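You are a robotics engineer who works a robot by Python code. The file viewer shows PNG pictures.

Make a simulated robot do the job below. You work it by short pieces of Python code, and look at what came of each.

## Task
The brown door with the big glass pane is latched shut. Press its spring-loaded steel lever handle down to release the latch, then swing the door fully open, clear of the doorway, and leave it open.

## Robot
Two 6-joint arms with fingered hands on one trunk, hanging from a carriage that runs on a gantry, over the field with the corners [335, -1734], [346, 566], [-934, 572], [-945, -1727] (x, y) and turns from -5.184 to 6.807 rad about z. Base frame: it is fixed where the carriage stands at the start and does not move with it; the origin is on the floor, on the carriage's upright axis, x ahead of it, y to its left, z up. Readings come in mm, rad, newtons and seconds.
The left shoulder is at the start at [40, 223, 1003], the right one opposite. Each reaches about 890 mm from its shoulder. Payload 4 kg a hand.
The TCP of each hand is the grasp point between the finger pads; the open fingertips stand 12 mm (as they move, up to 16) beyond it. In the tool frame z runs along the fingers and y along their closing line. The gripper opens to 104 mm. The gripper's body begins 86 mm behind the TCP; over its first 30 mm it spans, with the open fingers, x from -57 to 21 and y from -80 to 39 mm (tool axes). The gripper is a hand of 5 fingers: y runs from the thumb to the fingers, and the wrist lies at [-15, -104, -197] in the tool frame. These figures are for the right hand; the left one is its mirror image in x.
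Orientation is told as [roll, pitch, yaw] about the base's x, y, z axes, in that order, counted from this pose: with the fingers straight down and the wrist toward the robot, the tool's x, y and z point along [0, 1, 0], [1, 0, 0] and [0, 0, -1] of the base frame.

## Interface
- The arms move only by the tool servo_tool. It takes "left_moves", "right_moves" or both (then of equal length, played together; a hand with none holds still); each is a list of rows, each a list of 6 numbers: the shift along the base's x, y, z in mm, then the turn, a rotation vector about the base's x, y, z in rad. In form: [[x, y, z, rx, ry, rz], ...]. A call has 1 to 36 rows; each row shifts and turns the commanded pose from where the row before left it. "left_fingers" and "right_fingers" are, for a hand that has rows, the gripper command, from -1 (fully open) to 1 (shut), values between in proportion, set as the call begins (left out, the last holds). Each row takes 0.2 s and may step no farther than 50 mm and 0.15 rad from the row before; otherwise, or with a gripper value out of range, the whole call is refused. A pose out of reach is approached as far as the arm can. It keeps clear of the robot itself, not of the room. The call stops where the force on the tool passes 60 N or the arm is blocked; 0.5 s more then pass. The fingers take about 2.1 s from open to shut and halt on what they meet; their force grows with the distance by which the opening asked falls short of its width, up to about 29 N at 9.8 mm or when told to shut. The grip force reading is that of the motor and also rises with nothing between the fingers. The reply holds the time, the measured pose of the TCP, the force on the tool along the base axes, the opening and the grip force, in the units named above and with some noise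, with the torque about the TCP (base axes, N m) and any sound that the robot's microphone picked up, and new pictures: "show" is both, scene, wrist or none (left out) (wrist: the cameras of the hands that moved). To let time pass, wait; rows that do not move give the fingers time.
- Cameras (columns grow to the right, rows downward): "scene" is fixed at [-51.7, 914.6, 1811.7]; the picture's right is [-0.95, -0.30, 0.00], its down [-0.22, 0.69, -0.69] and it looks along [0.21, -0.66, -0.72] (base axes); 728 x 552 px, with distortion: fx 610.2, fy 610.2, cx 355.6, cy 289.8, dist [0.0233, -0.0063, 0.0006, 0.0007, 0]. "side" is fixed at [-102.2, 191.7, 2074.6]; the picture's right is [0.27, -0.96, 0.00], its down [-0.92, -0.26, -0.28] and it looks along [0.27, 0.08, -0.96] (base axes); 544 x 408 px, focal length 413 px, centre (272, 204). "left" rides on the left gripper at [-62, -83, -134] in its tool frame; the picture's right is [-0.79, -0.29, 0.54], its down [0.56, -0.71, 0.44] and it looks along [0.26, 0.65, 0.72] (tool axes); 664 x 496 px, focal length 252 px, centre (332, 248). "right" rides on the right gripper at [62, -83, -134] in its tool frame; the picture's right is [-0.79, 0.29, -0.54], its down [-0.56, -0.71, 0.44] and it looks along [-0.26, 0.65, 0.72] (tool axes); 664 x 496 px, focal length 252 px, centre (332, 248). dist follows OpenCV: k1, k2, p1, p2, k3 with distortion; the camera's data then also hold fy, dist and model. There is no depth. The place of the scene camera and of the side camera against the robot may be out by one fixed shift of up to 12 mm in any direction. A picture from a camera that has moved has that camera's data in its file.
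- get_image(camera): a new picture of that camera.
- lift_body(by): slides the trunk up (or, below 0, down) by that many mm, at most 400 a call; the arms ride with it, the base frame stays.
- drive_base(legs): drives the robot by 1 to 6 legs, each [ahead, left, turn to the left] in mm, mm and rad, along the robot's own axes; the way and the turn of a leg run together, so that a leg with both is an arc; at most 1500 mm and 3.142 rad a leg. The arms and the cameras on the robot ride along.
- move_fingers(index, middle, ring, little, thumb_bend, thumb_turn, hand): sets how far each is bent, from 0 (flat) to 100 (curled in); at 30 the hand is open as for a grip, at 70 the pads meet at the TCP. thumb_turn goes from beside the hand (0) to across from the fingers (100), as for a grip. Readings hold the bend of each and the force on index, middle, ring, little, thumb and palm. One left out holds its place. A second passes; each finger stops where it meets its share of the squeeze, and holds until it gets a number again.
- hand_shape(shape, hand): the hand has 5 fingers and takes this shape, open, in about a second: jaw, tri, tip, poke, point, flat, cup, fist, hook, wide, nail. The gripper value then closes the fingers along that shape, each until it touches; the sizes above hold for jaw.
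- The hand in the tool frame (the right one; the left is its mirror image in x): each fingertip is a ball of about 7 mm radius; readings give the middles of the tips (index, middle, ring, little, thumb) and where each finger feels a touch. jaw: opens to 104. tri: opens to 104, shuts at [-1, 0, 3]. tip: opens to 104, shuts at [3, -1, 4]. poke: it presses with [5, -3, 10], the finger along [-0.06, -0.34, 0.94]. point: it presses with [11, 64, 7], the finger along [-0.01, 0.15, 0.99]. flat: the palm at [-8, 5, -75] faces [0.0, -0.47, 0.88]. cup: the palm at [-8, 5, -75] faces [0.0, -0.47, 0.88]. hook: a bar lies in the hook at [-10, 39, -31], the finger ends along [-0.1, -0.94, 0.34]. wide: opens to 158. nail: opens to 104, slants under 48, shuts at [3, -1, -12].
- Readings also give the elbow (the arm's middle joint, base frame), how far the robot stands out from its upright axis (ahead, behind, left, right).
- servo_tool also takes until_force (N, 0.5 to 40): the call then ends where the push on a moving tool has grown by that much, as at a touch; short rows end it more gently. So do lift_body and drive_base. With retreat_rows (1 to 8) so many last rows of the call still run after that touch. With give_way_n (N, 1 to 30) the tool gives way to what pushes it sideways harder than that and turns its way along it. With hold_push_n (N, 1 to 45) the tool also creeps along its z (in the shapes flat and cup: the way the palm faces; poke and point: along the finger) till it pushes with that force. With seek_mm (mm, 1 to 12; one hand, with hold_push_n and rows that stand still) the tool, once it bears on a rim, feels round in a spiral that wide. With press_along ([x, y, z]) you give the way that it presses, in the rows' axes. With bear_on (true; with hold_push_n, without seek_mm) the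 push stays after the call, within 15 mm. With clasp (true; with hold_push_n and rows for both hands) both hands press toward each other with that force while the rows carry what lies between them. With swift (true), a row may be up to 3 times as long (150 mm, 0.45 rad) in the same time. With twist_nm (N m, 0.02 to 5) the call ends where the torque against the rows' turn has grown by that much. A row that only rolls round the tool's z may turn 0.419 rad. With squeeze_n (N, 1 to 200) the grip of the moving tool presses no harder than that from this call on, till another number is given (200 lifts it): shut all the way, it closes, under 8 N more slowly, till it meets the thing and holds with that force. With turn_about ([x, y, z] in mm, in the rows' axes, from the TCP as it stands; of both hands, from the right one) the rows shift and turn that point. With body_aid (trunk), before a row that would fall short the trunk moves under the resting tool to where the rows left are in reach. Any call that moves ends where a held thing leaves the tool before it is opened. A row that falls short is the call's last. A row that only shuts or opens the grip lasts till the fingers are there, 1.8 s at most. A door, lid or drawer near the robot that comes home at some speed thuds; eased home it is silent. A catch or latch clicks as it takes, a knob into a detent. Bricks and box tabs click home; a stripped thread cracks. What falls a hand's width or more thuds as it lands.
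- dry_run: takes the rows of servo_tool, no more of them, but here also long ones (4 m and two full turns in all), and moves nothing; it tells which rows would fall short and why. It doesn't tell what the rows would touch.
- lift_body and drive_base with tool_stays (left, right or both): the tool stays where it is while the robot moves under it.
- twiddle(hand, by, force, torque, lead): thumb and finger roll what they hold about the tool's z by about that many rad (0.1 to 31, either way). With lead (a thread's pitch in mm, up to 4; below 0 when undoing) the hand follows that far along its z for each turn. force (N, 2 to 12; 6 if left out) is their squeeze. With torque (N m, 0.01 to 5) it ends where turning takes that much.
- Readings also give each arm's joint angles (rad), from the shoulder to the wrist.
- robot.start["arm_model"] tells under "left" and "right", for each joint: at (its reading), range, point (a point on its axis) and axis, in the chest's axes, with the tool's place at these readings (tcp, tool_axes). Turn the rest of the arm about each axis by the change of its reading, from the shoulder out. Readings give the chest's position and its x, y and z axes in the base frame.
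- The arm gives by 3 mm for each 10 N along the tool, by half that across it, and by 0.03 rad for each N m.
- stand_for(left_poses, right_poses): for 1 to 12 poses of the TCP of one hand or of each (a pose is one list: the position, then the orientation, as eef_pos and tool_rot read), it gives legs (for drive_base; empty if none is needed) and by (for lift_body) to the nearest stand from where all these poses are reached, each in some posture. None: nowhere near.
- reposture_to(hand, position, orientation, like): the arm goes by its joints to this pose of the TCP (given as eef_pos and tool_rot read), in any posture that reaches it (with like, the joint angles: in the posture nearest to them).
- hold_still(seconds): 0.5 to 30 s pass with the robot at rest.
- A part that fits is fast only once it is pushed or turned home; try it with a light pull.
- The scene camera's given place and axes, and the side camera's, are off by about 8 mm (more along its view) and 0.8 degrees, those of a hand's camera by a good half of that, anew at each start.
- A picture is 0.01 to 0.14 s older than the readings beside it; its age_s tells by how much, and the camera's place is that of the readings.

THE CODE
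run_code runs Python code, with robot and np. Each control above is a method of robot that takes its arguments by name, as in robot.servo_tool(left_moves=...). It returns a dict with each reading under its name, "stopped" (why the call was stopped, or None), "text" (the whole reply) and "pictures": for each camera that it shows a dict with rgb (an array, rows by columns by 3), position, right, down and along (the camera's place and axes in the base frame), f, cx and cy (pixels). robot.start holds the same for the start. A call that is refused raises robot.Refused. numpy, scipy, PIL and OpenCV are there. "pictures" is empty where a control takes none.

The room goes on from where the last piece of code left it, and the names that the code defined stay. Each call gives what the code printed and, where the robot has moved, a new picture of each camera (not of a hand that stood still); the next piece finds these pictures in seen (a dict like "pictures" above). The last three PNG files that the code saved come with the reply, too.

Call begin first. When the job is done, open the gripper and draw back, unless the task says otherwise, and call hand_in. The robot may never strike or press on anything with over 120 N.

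Request:
begin()

```text
The code runs in /workdir/runs/start0.
time: 0.0
left_eef_pos: [461.5, 419.5, 980.2]
left_tool_rot: [0.001, 0.0, 0.0]
left_force: [-0.3, -0.5, -0.4]
left_moment: [0.01, -0.01, -0.01]
left_opening: 103.7
left_grip_force: 0.0
left_shape: jaw
left_bend: [30.0, 30.0, 30.0, 30.0, 30.0, 98.0]
left_finger forces: [0.0, 0.0, 0.0, 0.1, 0.1, 0.0]
left_fingertips: [[-10.5, 57.9, 3.1], [9.3, 58.4, 4.2], [30.3, 58.9, 0.3], [54.9, 55.2, -18.5], [0.1, -58.8, 1.7]]
left_joint angles: [0.147, 2.157, 0.0, 2.166, 1.752, -0.838, 0.679]
left_elbow: [43.0, 508.6, 1193.8]
right_eef_pos: [598.6, -60.1, 1242.3]
right_tool_rot: [0.0, 0.0, 0.0]
right_force: [0.4, 0.5, -0.5]
right_moment: [0.05, -0.01, -0.02]
right_opening: 103.6
right_grip_force: 0.1
right_shape: jaw
right_bend: [30.0, 30.0, 30.0, 30.0, 30.0, 98.0]
right_finger forces: [0.1, 0.1, 0.0, 0.0, 0.0, 0.1]
right_fingertips: [[10.9, 58.4, 3.2], [-10.1, 58.1, 3.5], [-30.9, 58.3, 0.1], [-55.3, 55.3, -17.8], [-0.1, -58.9, 1.5]]
right_joint angles: [2.07, -0.339, 0.0, 0.543, -0.052, -1.974, 0.316]
right_elbow: [310.4, -111.2, 1186.6]
trunk travel left (down, up): [-336.0, 464.0]
robot x, y, heading: [0.7, 4.2, 0.001]
stands out: [675.0, 94.0, 591.0, 294.0]
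chest position: [0.6, 0.0, 1003.2]
chest axes: [[1.0, 0.0, 0.0], [0.0, 1.0, 0.0], [0.0, 0.0, 1.0]]
at 0 s; pictures: scene, right, left, side
```

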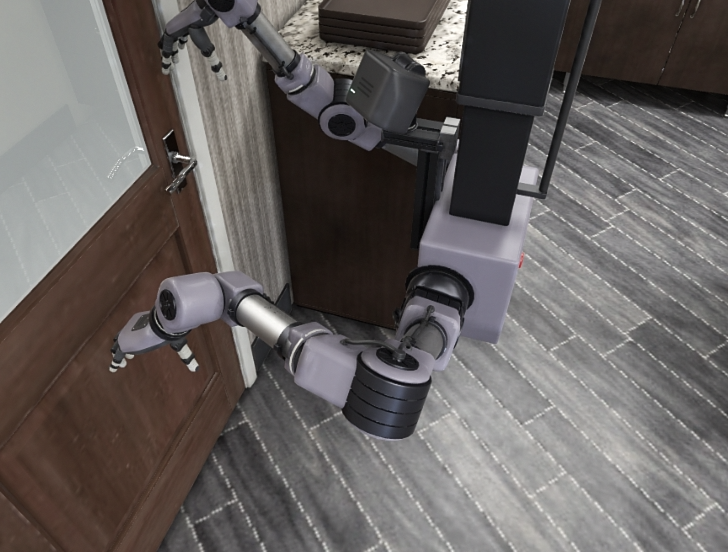

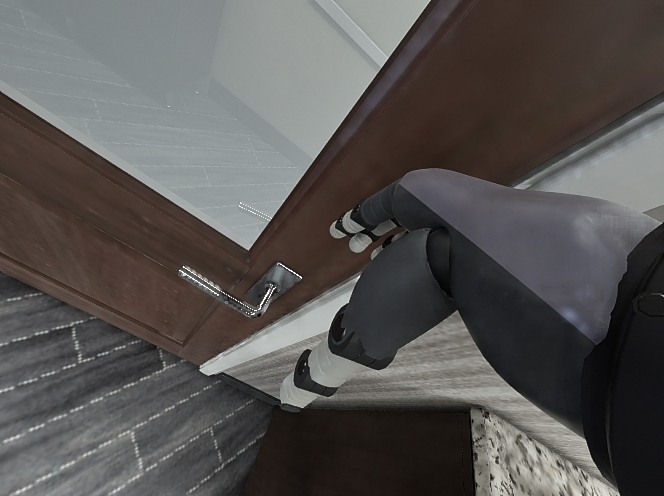

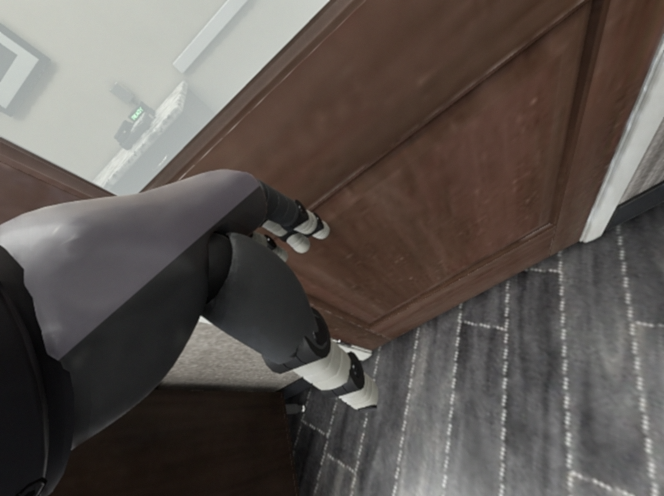

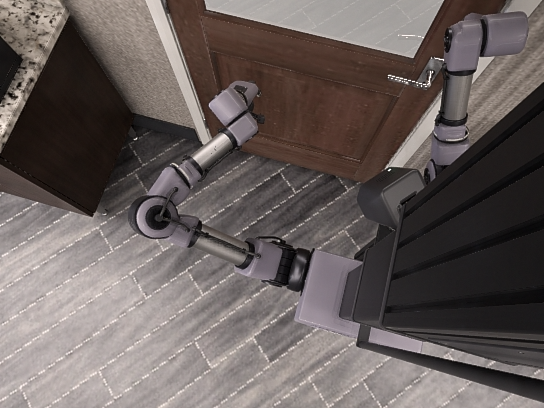

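```python
import json
from PIL import Image
s=robot.start
print(s.keys())
for k,p in s['pictures'].items():
    print(k,{kk:(vv if kk!='rgb' else vv.shape) for kk,vv in p.items()})
print(s['arm_model'])
for k,p in s['pictures'].items():
    Image.fromarray(p['rgb']).resize((p['rgb'].shape[1]*2,p['rgb'].shape[0]*2),Image.LANCZOS).save(f'/workdir/runs/start0/s_{k}.png')
```

```text
dict_keys(['stopped', 'text', 'time', 'left_eef_pos', 'left_tool_rot', 'left_force', 'left_moment', 'left_opening', 'left_grip_force', 'left_shape', 'left_bend', 'left_finger forces', 'left_fingertips', 'left_joint angles', 'left_elbow', 'right_eef_pos', 'right_tool_rot', 'right_force', 'right_moment', 'right_opening', 'right_grip_force', 'right_shape', 'right_bend', 'right_finger forces', 'right_fingertips', 'right_joint angles', 'right_elbow', 'trunk travel left (down, up)', 'robot x, y, heading', 'stands out', 'chest position', 'chest axes', 'pictures', 'arm_model'])
scene {'position': array([ -51.7,  914.6, 1811.7]), 'right': array([-0.9524, -0.305 ,  0.    ]), 'down': array([-0.2209,  0.6896, -0.6897]), 'along': array([ 0.2104, -0.6568, -0.7241]), 'f': 610.2, 'cx': 355.6, 'cy': 289.8, 'fy': 610.2, 'dist': array([ 0.0233, -0.0063,  0.0006,  0.0007,  0.    ]), 'model': 'radial', 'age_s': 0.137, 'rgb': (552, 728, 3)}
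right {'position': array([ 514.7,    1.7, 1376.9]), 'right': array([ 0.2886, -0.7896,  0.5415]), 'down': array([-0.707 , -0.5571, -0.4356]), 'along': array([ 0.6457, -0.257 , -0.7191]), 'f': 252.4, 'cx': 332.0, 'cy': 248.0, 'age_s': 0.123, 'rgb': (496, 664, 3)}
left {'position': array([ 376.3,  358.5, 1115.3]), 'right': array([-0.2865, -0.7897, -0.5425]), 'down': array([-0.7069,  0.5563, -0.4365]), 'along': array([ 0.6466,  0.2585, -0.7177]), 'f': 252.4, 'cx': 332.0, 'cy': 248.0, 'age_s': 0.133, 'rgb': (496, 664, 3)}
side {'position': array([-102.2,  191.7, 2074.6]), 'right': array([ 0.2711, -0.9625,  0.    ]), 'down': array([-0.9245, -0.2604, -0.2782]), 'along': array([ 0.2678,  0.0754, -0.9605]), 'f': 413.1, 'cx': 272.0, 'cy': 204.0, 'age_s': 0.131, 'rgb': (408, 544, 3)}
{'left': {'at': [0.14678, 2.15723, 0.0, 2.1656, 1.75214, -0.83828, 0.67911], 'range': [[-1.15192, 2.96706], [-0.40143, 2.56563], [0.0, 0.0], [0.03491, 2.51327], [-2.86234, 2.86234], [-2.00713, 2.00713], [-3.00197, 3.00197]], 'point': [[40.0, 152.4, 0.0], [40.0, 223.0, 0.0], [31.6, 309.0, 56.5], [42.1, 509.6, 192.8], [142.3, 484.4, 190.7], [355.3, 435.1, 175.4], [388.4, 435.1, 131.5]], 'axis': [[0.0, -1.0, 0.0], [0.9892, 0.0, 0.1463], [0.0, 0.0, 0.0], [0.1218, 0.5534, -0.8239], [-0.8647, 0.4667, 0.1856], [-0.5012, -0.7784, -0.378], [-0.602, -0.0001, 0.7985]], 'slides': [False, False, False, False, False, False, False], 'tcp': [459.8, 420.1, -21.8], 'tool_axes': [[-0.0004, 1.0, -0.0002], [1.0, 0.0004, 0.0003], [0.0003, -0.0002, -1.0]]}, 'right': {'at': [2.06979, -0.33894, 0.0, 0.54227, -0.05288, -1.97397, 0.31503], 'range': [[-1.15192, 2.96706], [-0.40143, 2.56563], [0.0, 0.0], [0.03491, 2.51327], [-2.86234, 2.86234], [-2.00713, 2.00713], [-3.00197, 3.00197]], 'point': [[40.0, -152.3, 0.0], [40.0, -223.0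, 0.0], [125.5, -188.7, 46.6], [310.5, -108.6, 181.9], [381.5, -75.2, 249.2], [494.1, -74.9, 437.2], [527.2, -74.9, 393.3]], 'axis': [[0.0, -1.0, 0.0], [0.4785, 0.0, -0.8781], [0.0, 0.0, 0.0], [0.2919, -0.9431, 0.1591], [0.4624, 0.2848, 0.8397], [0.2473, -0.9509, 0.1863], [0.6018, 0.0, -0.7986]], 'slides': [False, False, False, False, False, False, False], 'tcp': [598.6, -59.9, 240.0], 'tool_axes': [[0.0002, 1.0, 0.0002], [1.0, -0.0002, 0.0], [0.0, 0.0002, -1.0]]}}
at 0 s; pictures: s_right.png, s_left.png, s_side.png
```

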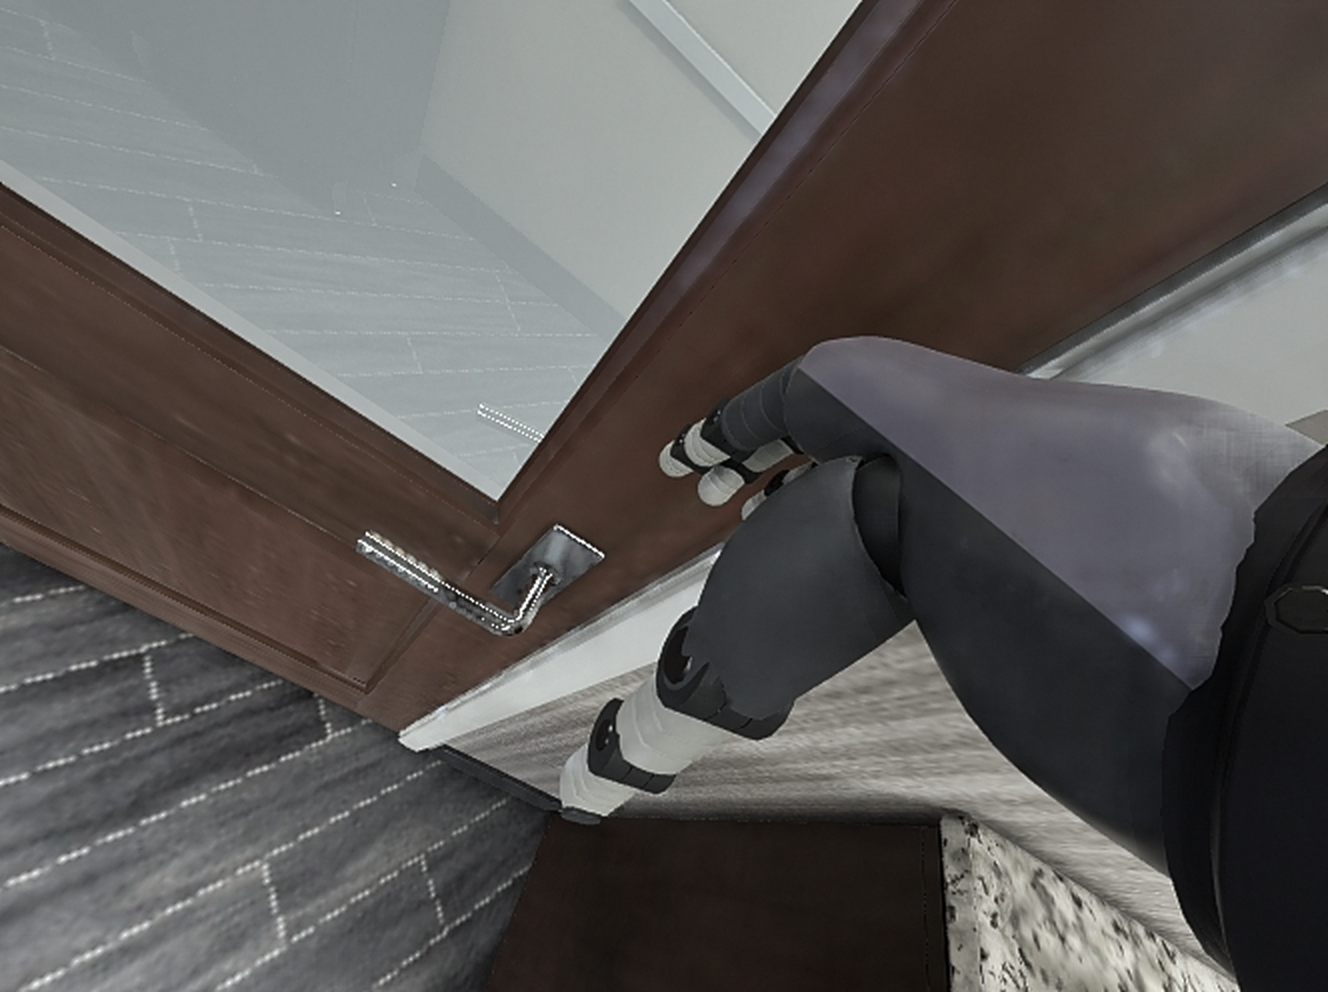

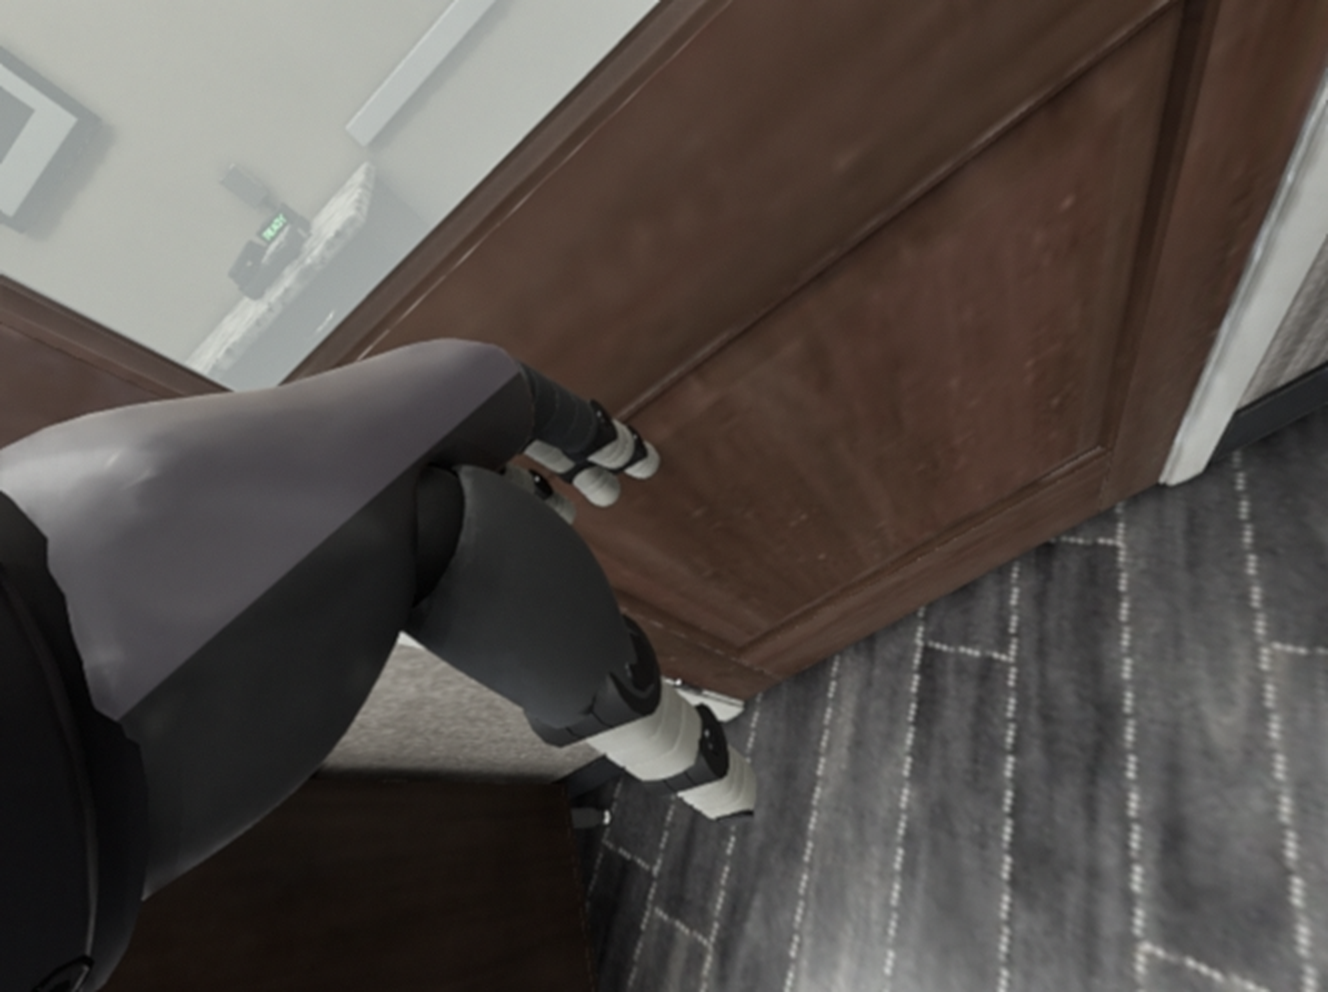

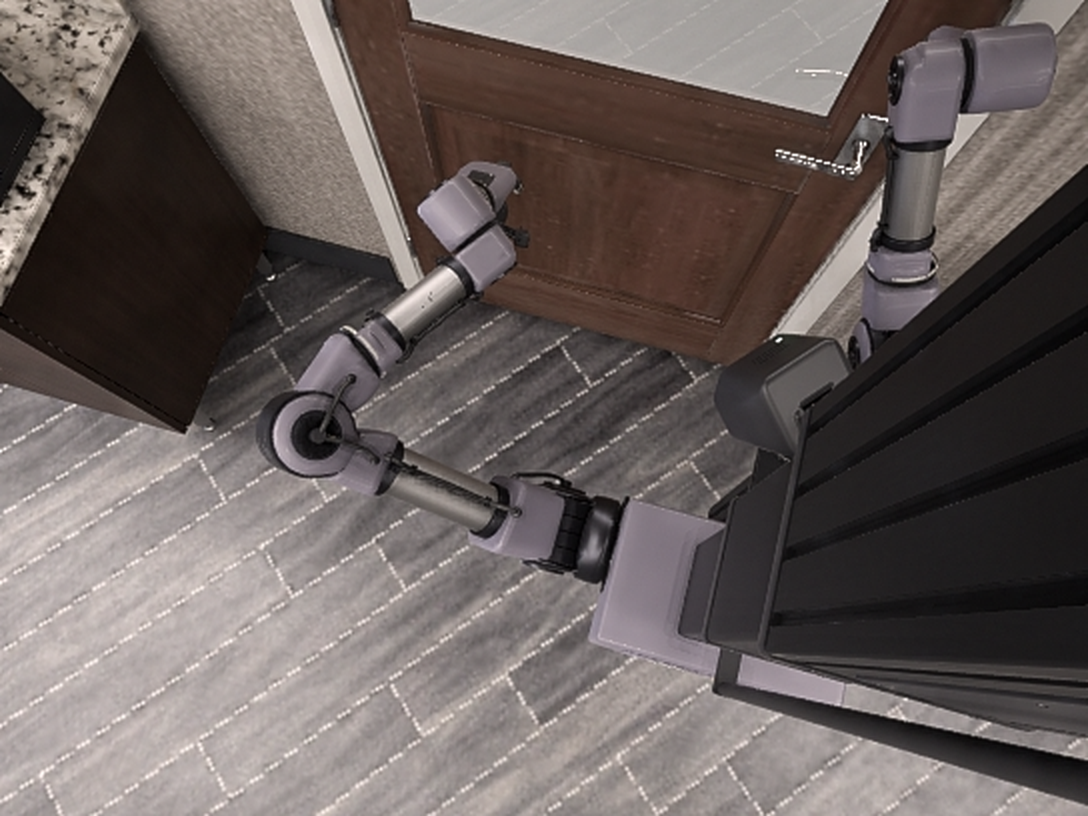

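```python
import cv2
P0=s['pictures']
def ray(p,u,v):
    if 'dist' in p:
        K=np.array([[p['f'],0,p['cx']],[0,p.get('fy',p['f']),p['cy']],[0,0,1]])
        x,y=cv2.undistortPoints(np.array([[[u,v]]],float),K,np.array(p['dist']))[0,0]
    else:
        x=(u-p['cx'])/p['f'];y=(v-p['cy'])/p['f']
    d=np.array(p['along'])+x*np.array(p['right'])+y*np.array(p['down'])
    return np.array(p['position'],float),d/np.linalg.norm(d)
def tri(obs):
    A=np.zeros((3,3));b=np.zeros(3);R=[]
    for p,u,v in obs:
        o,d=ray(p,u,v);M=np.eye(3)-np.outer(d,d);A+=M;b+=M@o;R.append((o,M))
    X=np.linalg.solve(A,b)
    return X.round(1),[round(float(np.linalg.norm(M@(X-o))),1) for o,M in R]
def onplane(p,u,v,ax,val):
    o,d=ray(p,u,v);t=(val-o[ax])/d[ax];return (o+t*d).round(1)
def proj(p,X):
    d=np.array(X,float)-p['position'];z=d@p['along'];x=d@p['right']/z;y=d@p['down']/z
    if 'dist' in p:
        k1,k2,p1,p2,k3=p['dist'];r2=x*x+y*y;f=1+k1*r2+k2*r2*r2+k3*r2**3
        x,y=x*f+2*p1*x*y+p2*(r2+2*x*x),y*f+p1*(r2+2*y*y)+2*p2*x*y
    return np.array([p['cx']+p['f']*x,p['cy']+p.get('fy',p['f'])*y])
from PIL import ImageDraw
def crop(p,box,name,k=6,grid=10,pts=None):
    im=Image.fromarray(p['rgb']).crop(box);im=im.resize((im.width*k,im.height*k),Image.BICUBIC)
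    d=ImageDraw.Draw(im)
    for u in range((box[0]//grid+1)*grid,box[2],grid):
        x=(u-box[0]+.5)*k;d.line([(x,0),(x,8)],fill=(255,255,0));d.text((x+2,8),str(u),fill=(255,255,0))
    for v in range((box[1]//grid+1)*grid,box[3],grid):
        y=(v-box[1]+.5)*k;d.line([(0,y),(8,y)],fill=(255,255,0));d.text((10,y-5),str(v),fill=(255,255,0))
    if pts is not None:
        for X in pts:
            u,v=proj(p,X);x=(u-box[0]+.5)*k;y=(v-box[1]+.5)*k
            d.ellipse([x-3,y-3,x+3,y+3],outline=(0,255,0))
    im.save(name)
crop(P0['scene'],(110,100,270,230),'c1.png',7)
crop(P0['right'],(160,190,330,340),'c2.png',7)
crop(P0['side'],(370,20,470,110),'c3.png',10)
```

```text
at 0 s; pictures: c1.png, c2.png, c3.png
```

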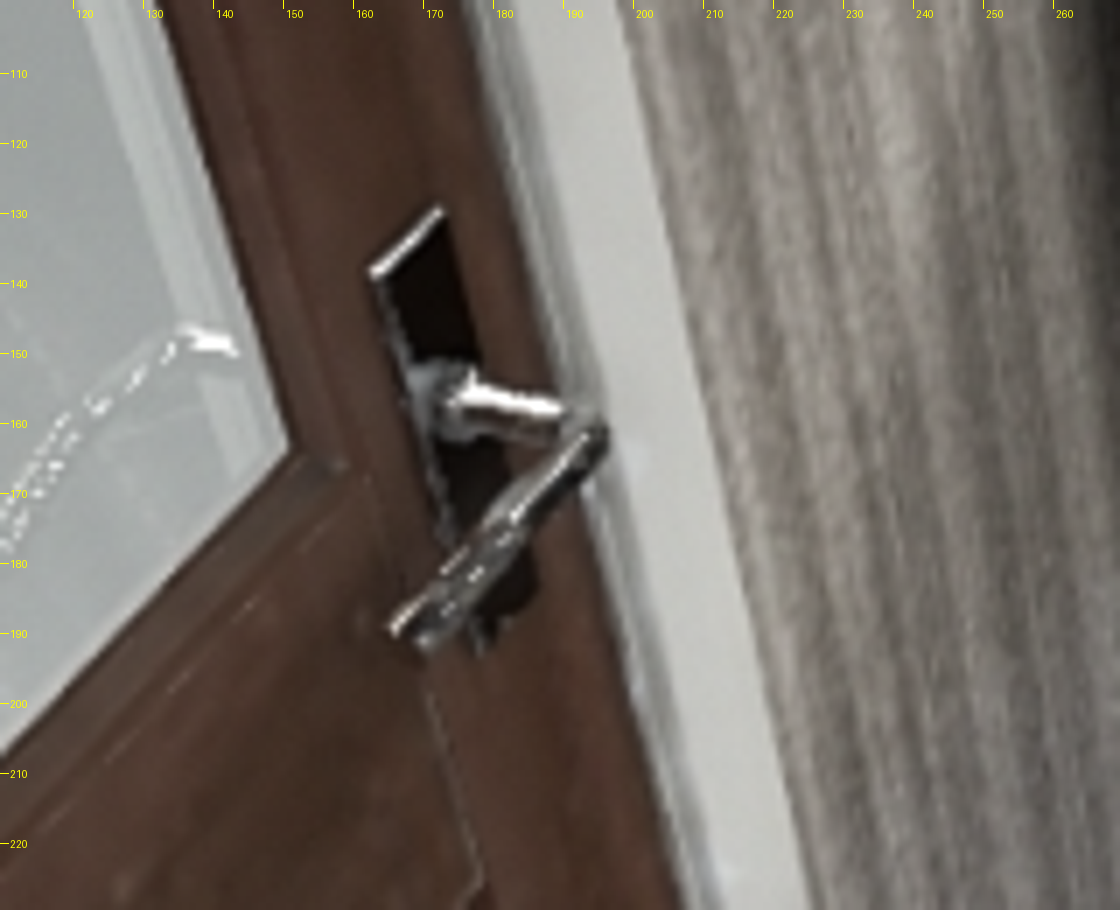

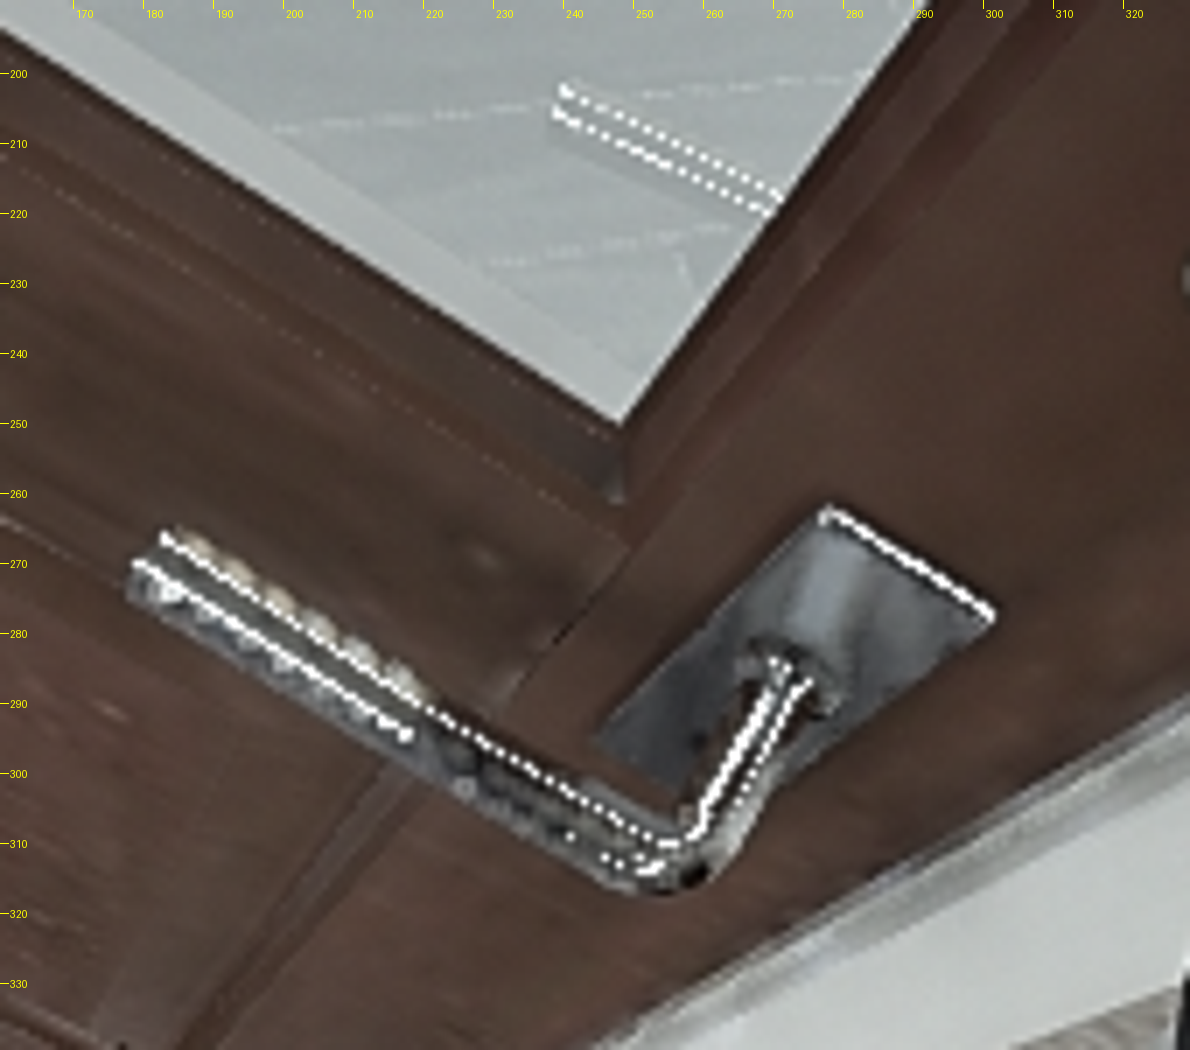

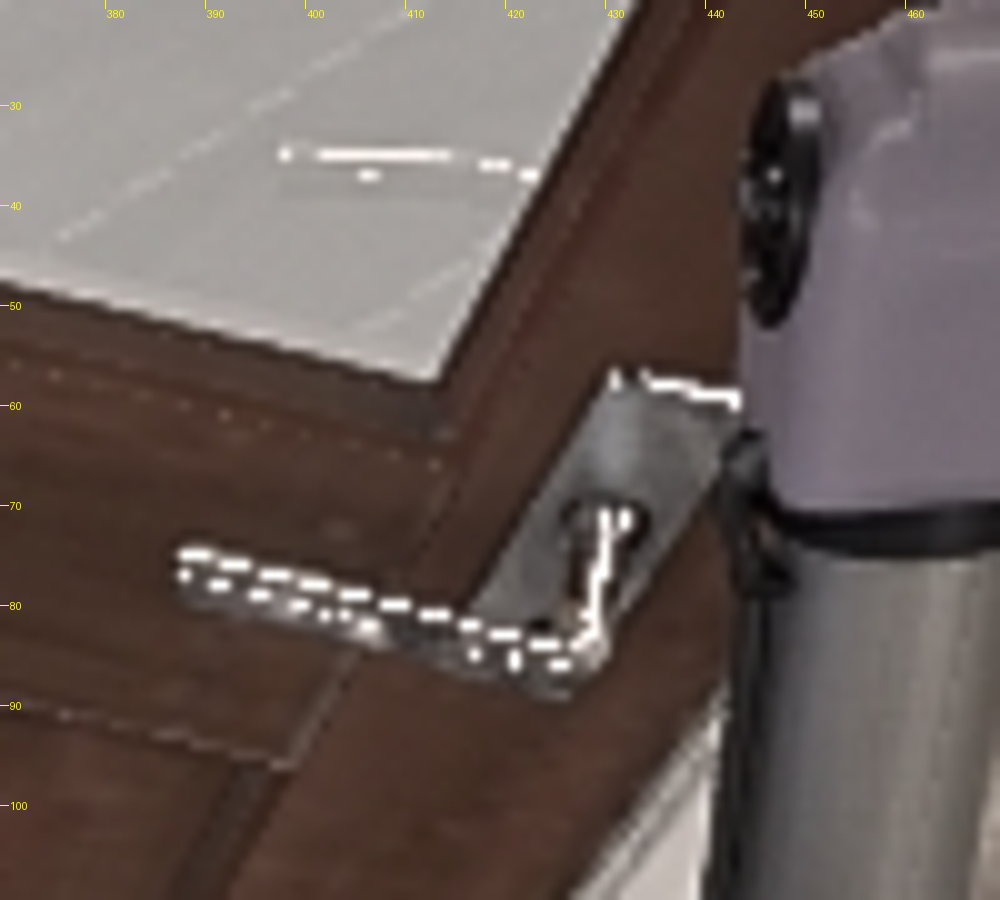

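```python
sc,ri,le,si=P0['scene'],P0['right'],P0['left'],P0['side']
print('tip',tri([(sc,168,190.5),(ri,180.5,270),(si,387.5,77)]))
print('elbow',tri([(sc,193,161),(ri,256,311),(si,427,85)]))
print('root',tri([(sc,172,156.5),(ri,272,286),(si,430,71.5)]))
print('plate tl',tri([(sc,163,138.5),(ri,277.5,263),(si,431,57.5)]))
print('plate tr',tri([(sc,172.5,129.5),(ri,301,277.5),(si,443.5,59.5)]))
print('glass br',tri([(sc,151,164),(ri,248,250),(si,413,57.5)]))
for n,(p,u,v) in dict(side_cabL_front=(si,93,216),side_cabL_wall=(si,133,115),side_frameL=(si,205,143),side_doorR=(si,360,183),scene_frameR=(sc,247,387),scene_doorbot=(sc,157,551),cabR_wall=(sc,294,305),cabR_front=(sc,395,328),l_doorR=(le,580,242),l_doorL=(le,372,350),r_doorR=(ri,199,366),r_door0=(ri,0,272)).items():
    print(n,onplane(p,u,v,2,0))
print('glass bl',onplane(si,205,10,0,730))
crop(si,(130,0,270,160),'c1.png',7)
crop(le,(290,300,420,420),'c2.png',7)
crop(sc,(160,230,330,420),'c3.png',6)
```

```text
tip (array([ 641.4,   54.8, 1033.3]), [6.7, 3.5, 3.4])
elbow (array([ 643.1,  -55.6, 1034.9]), [7.9, 4.3, 4.6])
root (array([ 690.9,  -56.9, 1034.5]), [3.7, 1.2, 3.5])
plate tl (array([ 690.5,  -38.7, 1092.7]), [6.1, 2.6, 3.7])
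plate tr (array([ 688.9,  -73.5, 1095.6]), [8.3, 2.7, 5.7])
glass br (array([ 708.3,    1.2, 1051.5]), [7.3, 2.4, 5.1])
side_cabL_front [ 162.3 1230.3    0. ]
side_cabL_wall [ 763.4 1240.7    0. ]
side_frameL [710.9 800.8   0. ]
side_doorR [714.5 -63.5   0. ]
scene_frameR [ 697.  -156.3    0. ]
scene_doorbot [704.6 443.    0. ]
cabR_wall [ 684.  -573.4    0. ]
cabR_front [ 267.3 -580.9   -0. ]
l_doorR [ 719.7 -118.7    0. ]
l_doorL [735.4 766.1   0. ]
r_doorR [ 700.6 -113.8    0. ]
r_door0 [700.6 682.9   0. ]
glass bl [ 730.   639.2 1025. ]
at 0 s; pictures: c1.png, c2.png, c3.png
```

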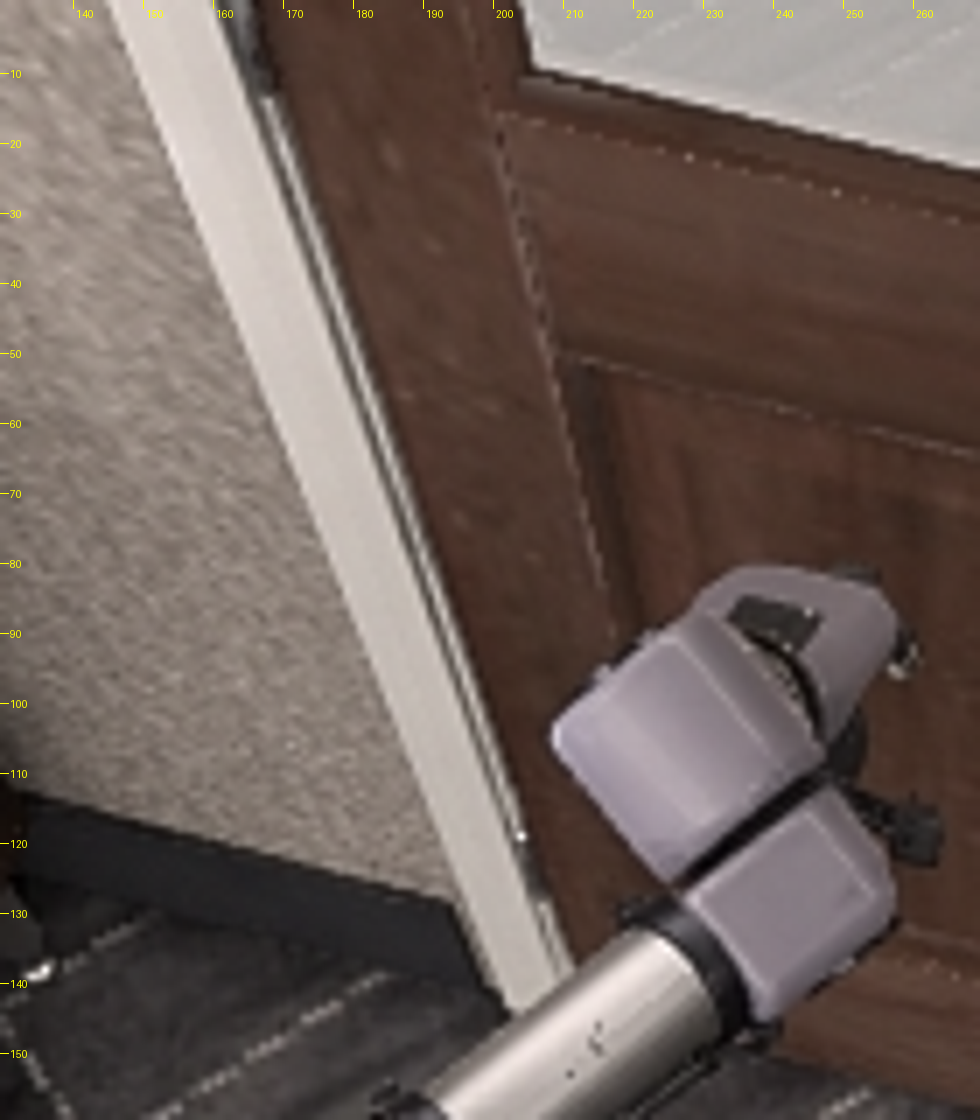

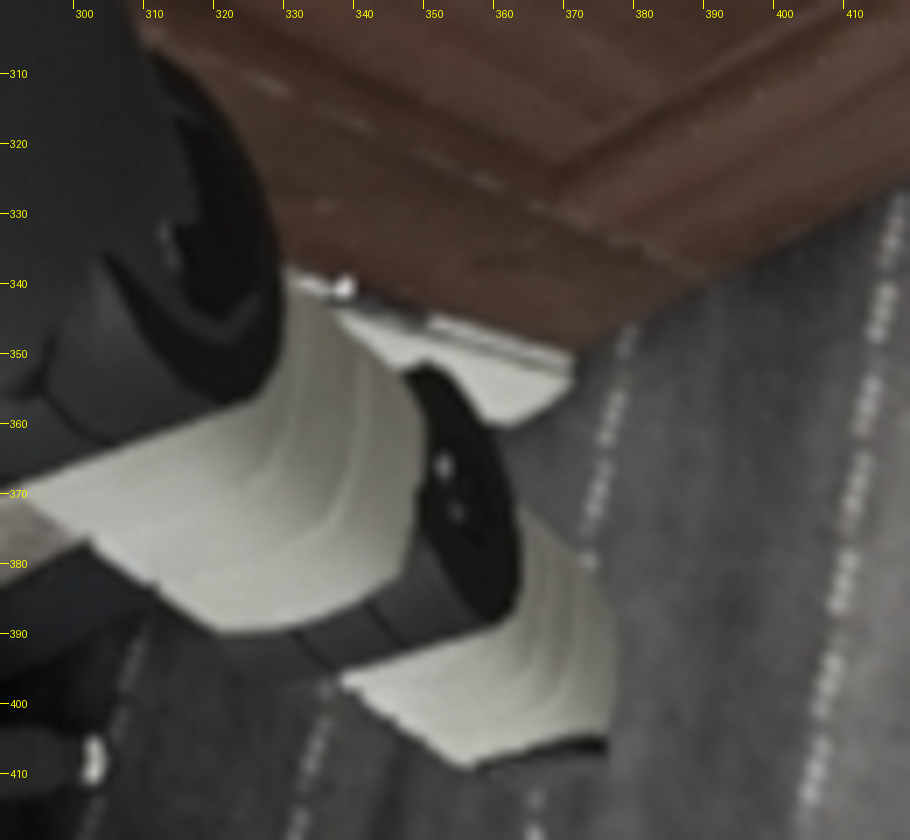

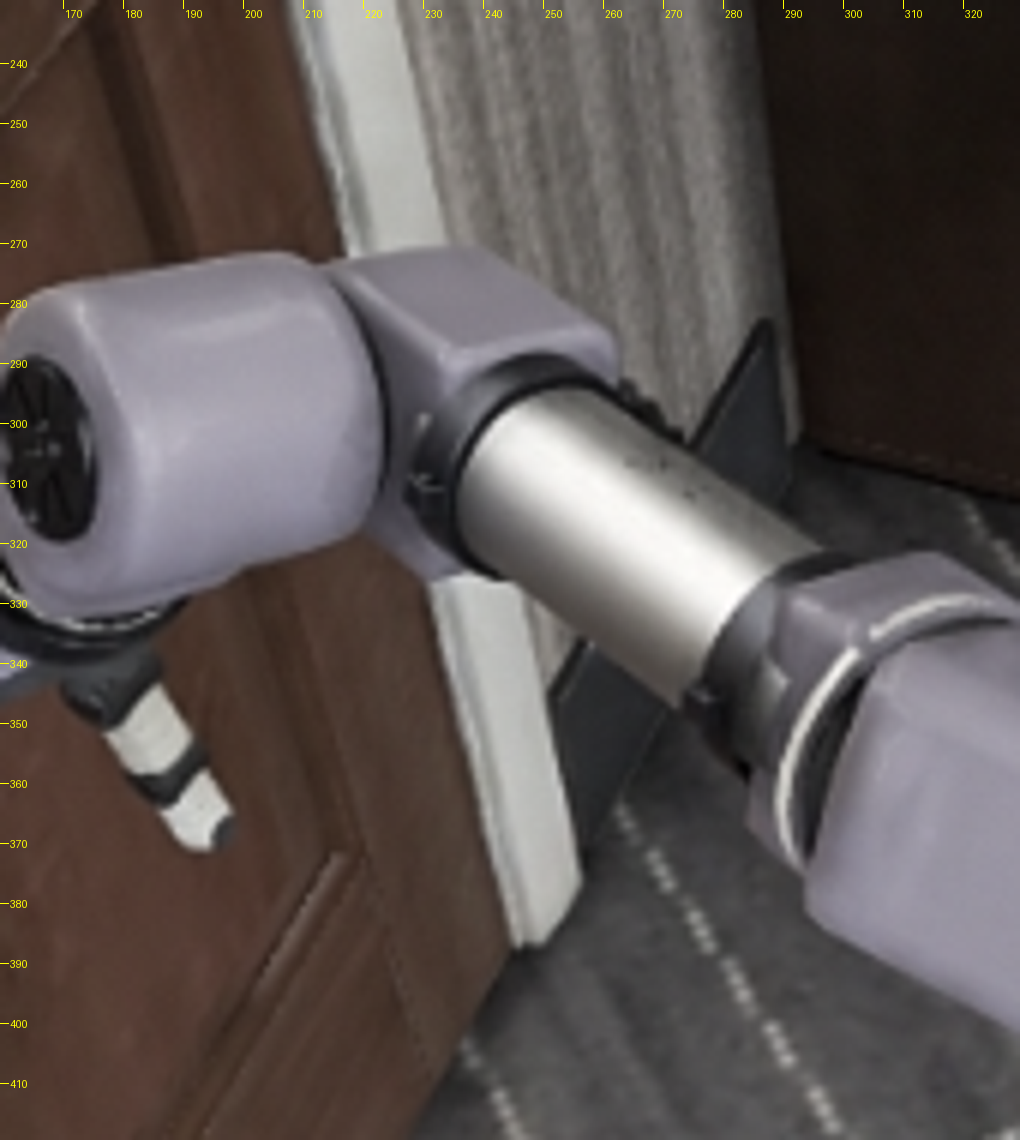

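```python
from scipy.spatial.transform import Rotation as Rot
from scipy.optimize import least_squares
np.set_printoptions(suppress=True,precision=3,linewidth=160)
print('hinge low top',tri([(si,204,119),(le,339,340.5)]), 'low bottom',tri([(si,207,128),(le,350,345.5)]))
print('hinge mid bottom',onplane(si,168,13,0,690))
print('counter R wall corner',tri([(sc,263,52),(ri,474,406)]))
for z in (900,950):
    print(z,onplane(sc,263,52,2,z),onplane(sc,455,85,2,z),onplane(si,66,9,2,z),onplane(si,0,140,2,z))
AM=s['arm_model']
def fk(h,q):
    m=AM[h];R=np.eye(3);t=np.zeros(3);pts=[]
    for i in range(7):
        p=np.array(m['point'][i]);a=np.array(m['axis'][i]);pts.append(R@p+t)
        if np.linalg.norm(a)<.5: continue
        Ri=Rot.from_rotvec(a/np.linalg.norm(a)*(q[i]-m['at'][i])).as_matrix()
        t=t+R@(p-Ri@p);R=R@Ri
    return R@np.array(m['tcp'])+t,R@np.array(m['tool_axes']).T,np.array(pts)
R0=np.array([[0,1,0],[1,0,0],[0,0,-1.]]).T
def Rof(rpy): return Rot.from_euler('xyz',rpy).as_matrix()@R0
def rpyof(R): return Rot.from_matrix(R@R0.T).as_euler('xyz')
def Rz(a): return Rot.from_rotvec([0,0,a]).as_matrix()
def Rx(a): return Rot.from_rotvec([a,0,0]).as_matrix()
def Ry(a): return Rot.from_rotvec([0,a,0]).as_matrix()
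idx=[0,1,3,4,5,6]
def ik(h,p,R,base,q0):
    # base=(x,y,heading,chest z)
    B=Rz(base[2]);pl=B.T@(np.array(p)-[base[0],base[1],base[3]]);Rl=B.T@R
    rg=np.array(AM[h]['range'])[idx]
    def f(x):
        q=np.zeros(7);q[idx]=x;a,b,_=fk(h,q)
        return np.r_[(a-pl),300*Rot.from_matrix(b@Rl.T).as_rotvec()]
    x0=np.clip(np.array(q0)[idx],rg[:,0]+1e-3,rg[:,1]-1e-3)
    r=least_squares(f,x0,bounds=(rg[:,0],rg[:,1]),max_nfev=60)
    q=np.zeros(7);q[idx]=r.x
    pts=fk(h,q)[2]@B.T+[base[0],base[1],base[3]]
    return q,np.linalg.norm(r.fun),pts
def ikall(h,p,R,base,n=20):
    out=[];rg=np.array(AM[h]['range']);rng=np.random.default_rng(0)
    for _ in range(n):
        q,e,pts=ik(h,p,R,base,rng.uniform(rg[:,0],rg[:,1]))
        if e<1 and not any(np.abs(q-o[0]).max()<.05 for o in out): out.append((q,pts))
    return out
for base in [(0,0,0,1003),(-100,-100,0,1100),(0,-150,0,1200),(-50,-200,0,1250)]:
    print(base)
    for q,pts in ikall('left',[640,15,1020],Rof([0,-0.85,0]),base): print('  ',q,'elbow',pts[3].round(),'wrist',pts[5].round())
```

```text
hinge low top (array([716. , 757.8, 301.2]), [6.0, 6.0]) low bottom (array([702.5, 749. , 240.9]), [7.5, 7.5])
hinge mid bottom [ 690.   745.2 1023.5]
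counter R wall corner (array([ 687.2, -530.8, 1045.6]), [17.3, 17.3])
900 [ 828.7 -841.6  900. ] [ 188.1 -817.6  900. ] [ 703.9 1152.6  900. ] [ 195.5 1151.3  900. ]
950 [ 780.4 -745.3  950. ] [ 175.  -722.6  950. ] [ 669.5 1111.7  950. ] [ 182.8 1110.5  950. ]
(0, 0, 0, 1003)
(-100, -100, 0, 1100)
(0, -150, 0, 1200)
(-50, -200, 0, 1250)
   [ 0.371 -0.172  0.     1.729 -0.13  -0.603 -0.048] elbow [141. -36. 945.] wrist [ 423.   30. 1072.]
at 0 s; pictures: none, as the robot has not moved
```

```python
def show(r,h='left'):
    print('t',r['time'],'stop:',r['stopped'],'| pos',r[h+'_eef_pos'],'rot',r[h+'_tool_rot'],'F',r[h+'_force'],'M',r[h+'_moment'],'| base',r['robot x, y, heading'],'chest',r['chest position'])
r=robot.drive_base(legs=[[-250,0,0]]);show(r)
r=robot.hand_shape(shape='hook',hand='left');print(r['text'])
Image.fromarray(robot.get_image(camera='scene')['pictures']['scene']['rgb']).save('c1.png')
for g in (-0.5,0,0.5,1):
    r=robot.servo_tool(left_moves=[[0]*6]*4,left_fingers=g)
    print(g,r['left_opening'],r['left_bend'],r['left_fingertips'])
```

```text
t 2.1 stop: None | pos [208.7, 419.4, 980.9] rot [0.001, 0.0, 0.0] F [0.1, 0.4, 0.5] M [-0.01, -0.02, 0.03] | base [-246.7, -0.3, 0.003] chest [-250.5, -0.6, 1002.6]
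time: 3.7
left_eef_pos: [208.6, 419.4, 981.2]
left_tool_rot: [0.001, 0.0, 0.0]
left_force: [0.3, 0.1, -0.3]
left_moment: [0.01, 0.01, 0.0]
left_opening: 40.2
left_grip_force: 0.1
left_shape: hook
left_bend: [58.0, 50.0, 54.0, 61.0, 71.0, 13.0]
left_finger forces: [0.1, 0.0, 0.0, 0.1, 0.0, 0.0]
left_fingertips: [[-9.2, 33.9, -16.7], [9.9, 39.2, -9.2], [29.2, 33.6, -14.6], [49.4, 24.7, -26.8], [-48.3, 50.3, -41.9]]
left_joint angles: [0.147, 2.157, 0.0, 2.166, 1.752, -0.838, 0.679]
left_elbow: [-207.0, 509.2, 1194.7]
right_eef_pos: [346.9, -60.2, 1242.8]
right_tool_rot: [0.0, 0.0, 0.0]
right_force: [0.6, -0.1, -0.7]
right_moment: [0.04, 0.01, 0.0]
right_opening: 103.9
right_grip_force: 0.0
right_shape: jaw
right_bend: [30.0, 30.0, 30.0, 30.0, 30.0, 98.0]
right_finger forces: [0.0, 0.0, 0.1, 0.0, 0.0, 0.1]
right_fingertips: [[10.9, 58.4, 3.2], [-10.1, 58.1, 3.5], [-30.9, 58.3, 0.1], [-55.3, 55.3, -17.8], [-0.1, -58.9, 1.5]]
right_joint angles: [2.07, -0.339, 0.0, 0.543, -0.052, -1.974, 0.316]
right_elbow: [60.6, -109.1, 1185.1]
trunk travel left (down, up): [-336.0, 464.0]
robot x, y, heading: [-247.2, -0.3, 0.003]
stands out: [675.0, 94.0, 591.0, 294.0]
chest position: [-250.6, -0.5, 1002.6]
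chest axes: [[1.0, 0.0002, 0.0], [-0.0002, 1.0, 0.0], [0.0, 0.0, 1.0]]
-0.5 30.1 [74.0, 71.0, 73.0, 75.0, 78.0, 13.0] [[-8.2, 21.5, -24.4], [10.6, 22.5, -17.8], [27.9, 17.5, -23.2], [46.4, 11.4, -36.8], [-49.3, 48.6, -42.5]]
0 20.2 [81.0, 79.0, 79.0, 82.0, 79.0, 13.0] [[-7.4, 10.4, -33.5], [9.5, 11.9, -29.9], [27.4, 8.8, -32.9], [45.4, 3.9, -44.6], [-49.3, 48.6, -42.5]]
0.5 10.2 [88.0, 86.0, 86.0, 88.0, 77.0, 14.0] [[-7.5, 5.8, -42.8], [10.0, 6.6, -40.2], [27.5, 2.7, -45.3], [43.8, -0.3, -54.2], [-47.3, 48.5, -42.5]]
1 0.6 [100.0, 100.0, 98.0, 96.0, 82.0, 14.0] [[-7.0, 2.4, -59.2], [9.4, 2.0, -57.9], [26.2, 1.5, -60.1], [44.0, -0.7, -63.1], [-38.9, 52.0, -43.9]]
at 10 s; pictures: scene, right, left, side, c1.png
```

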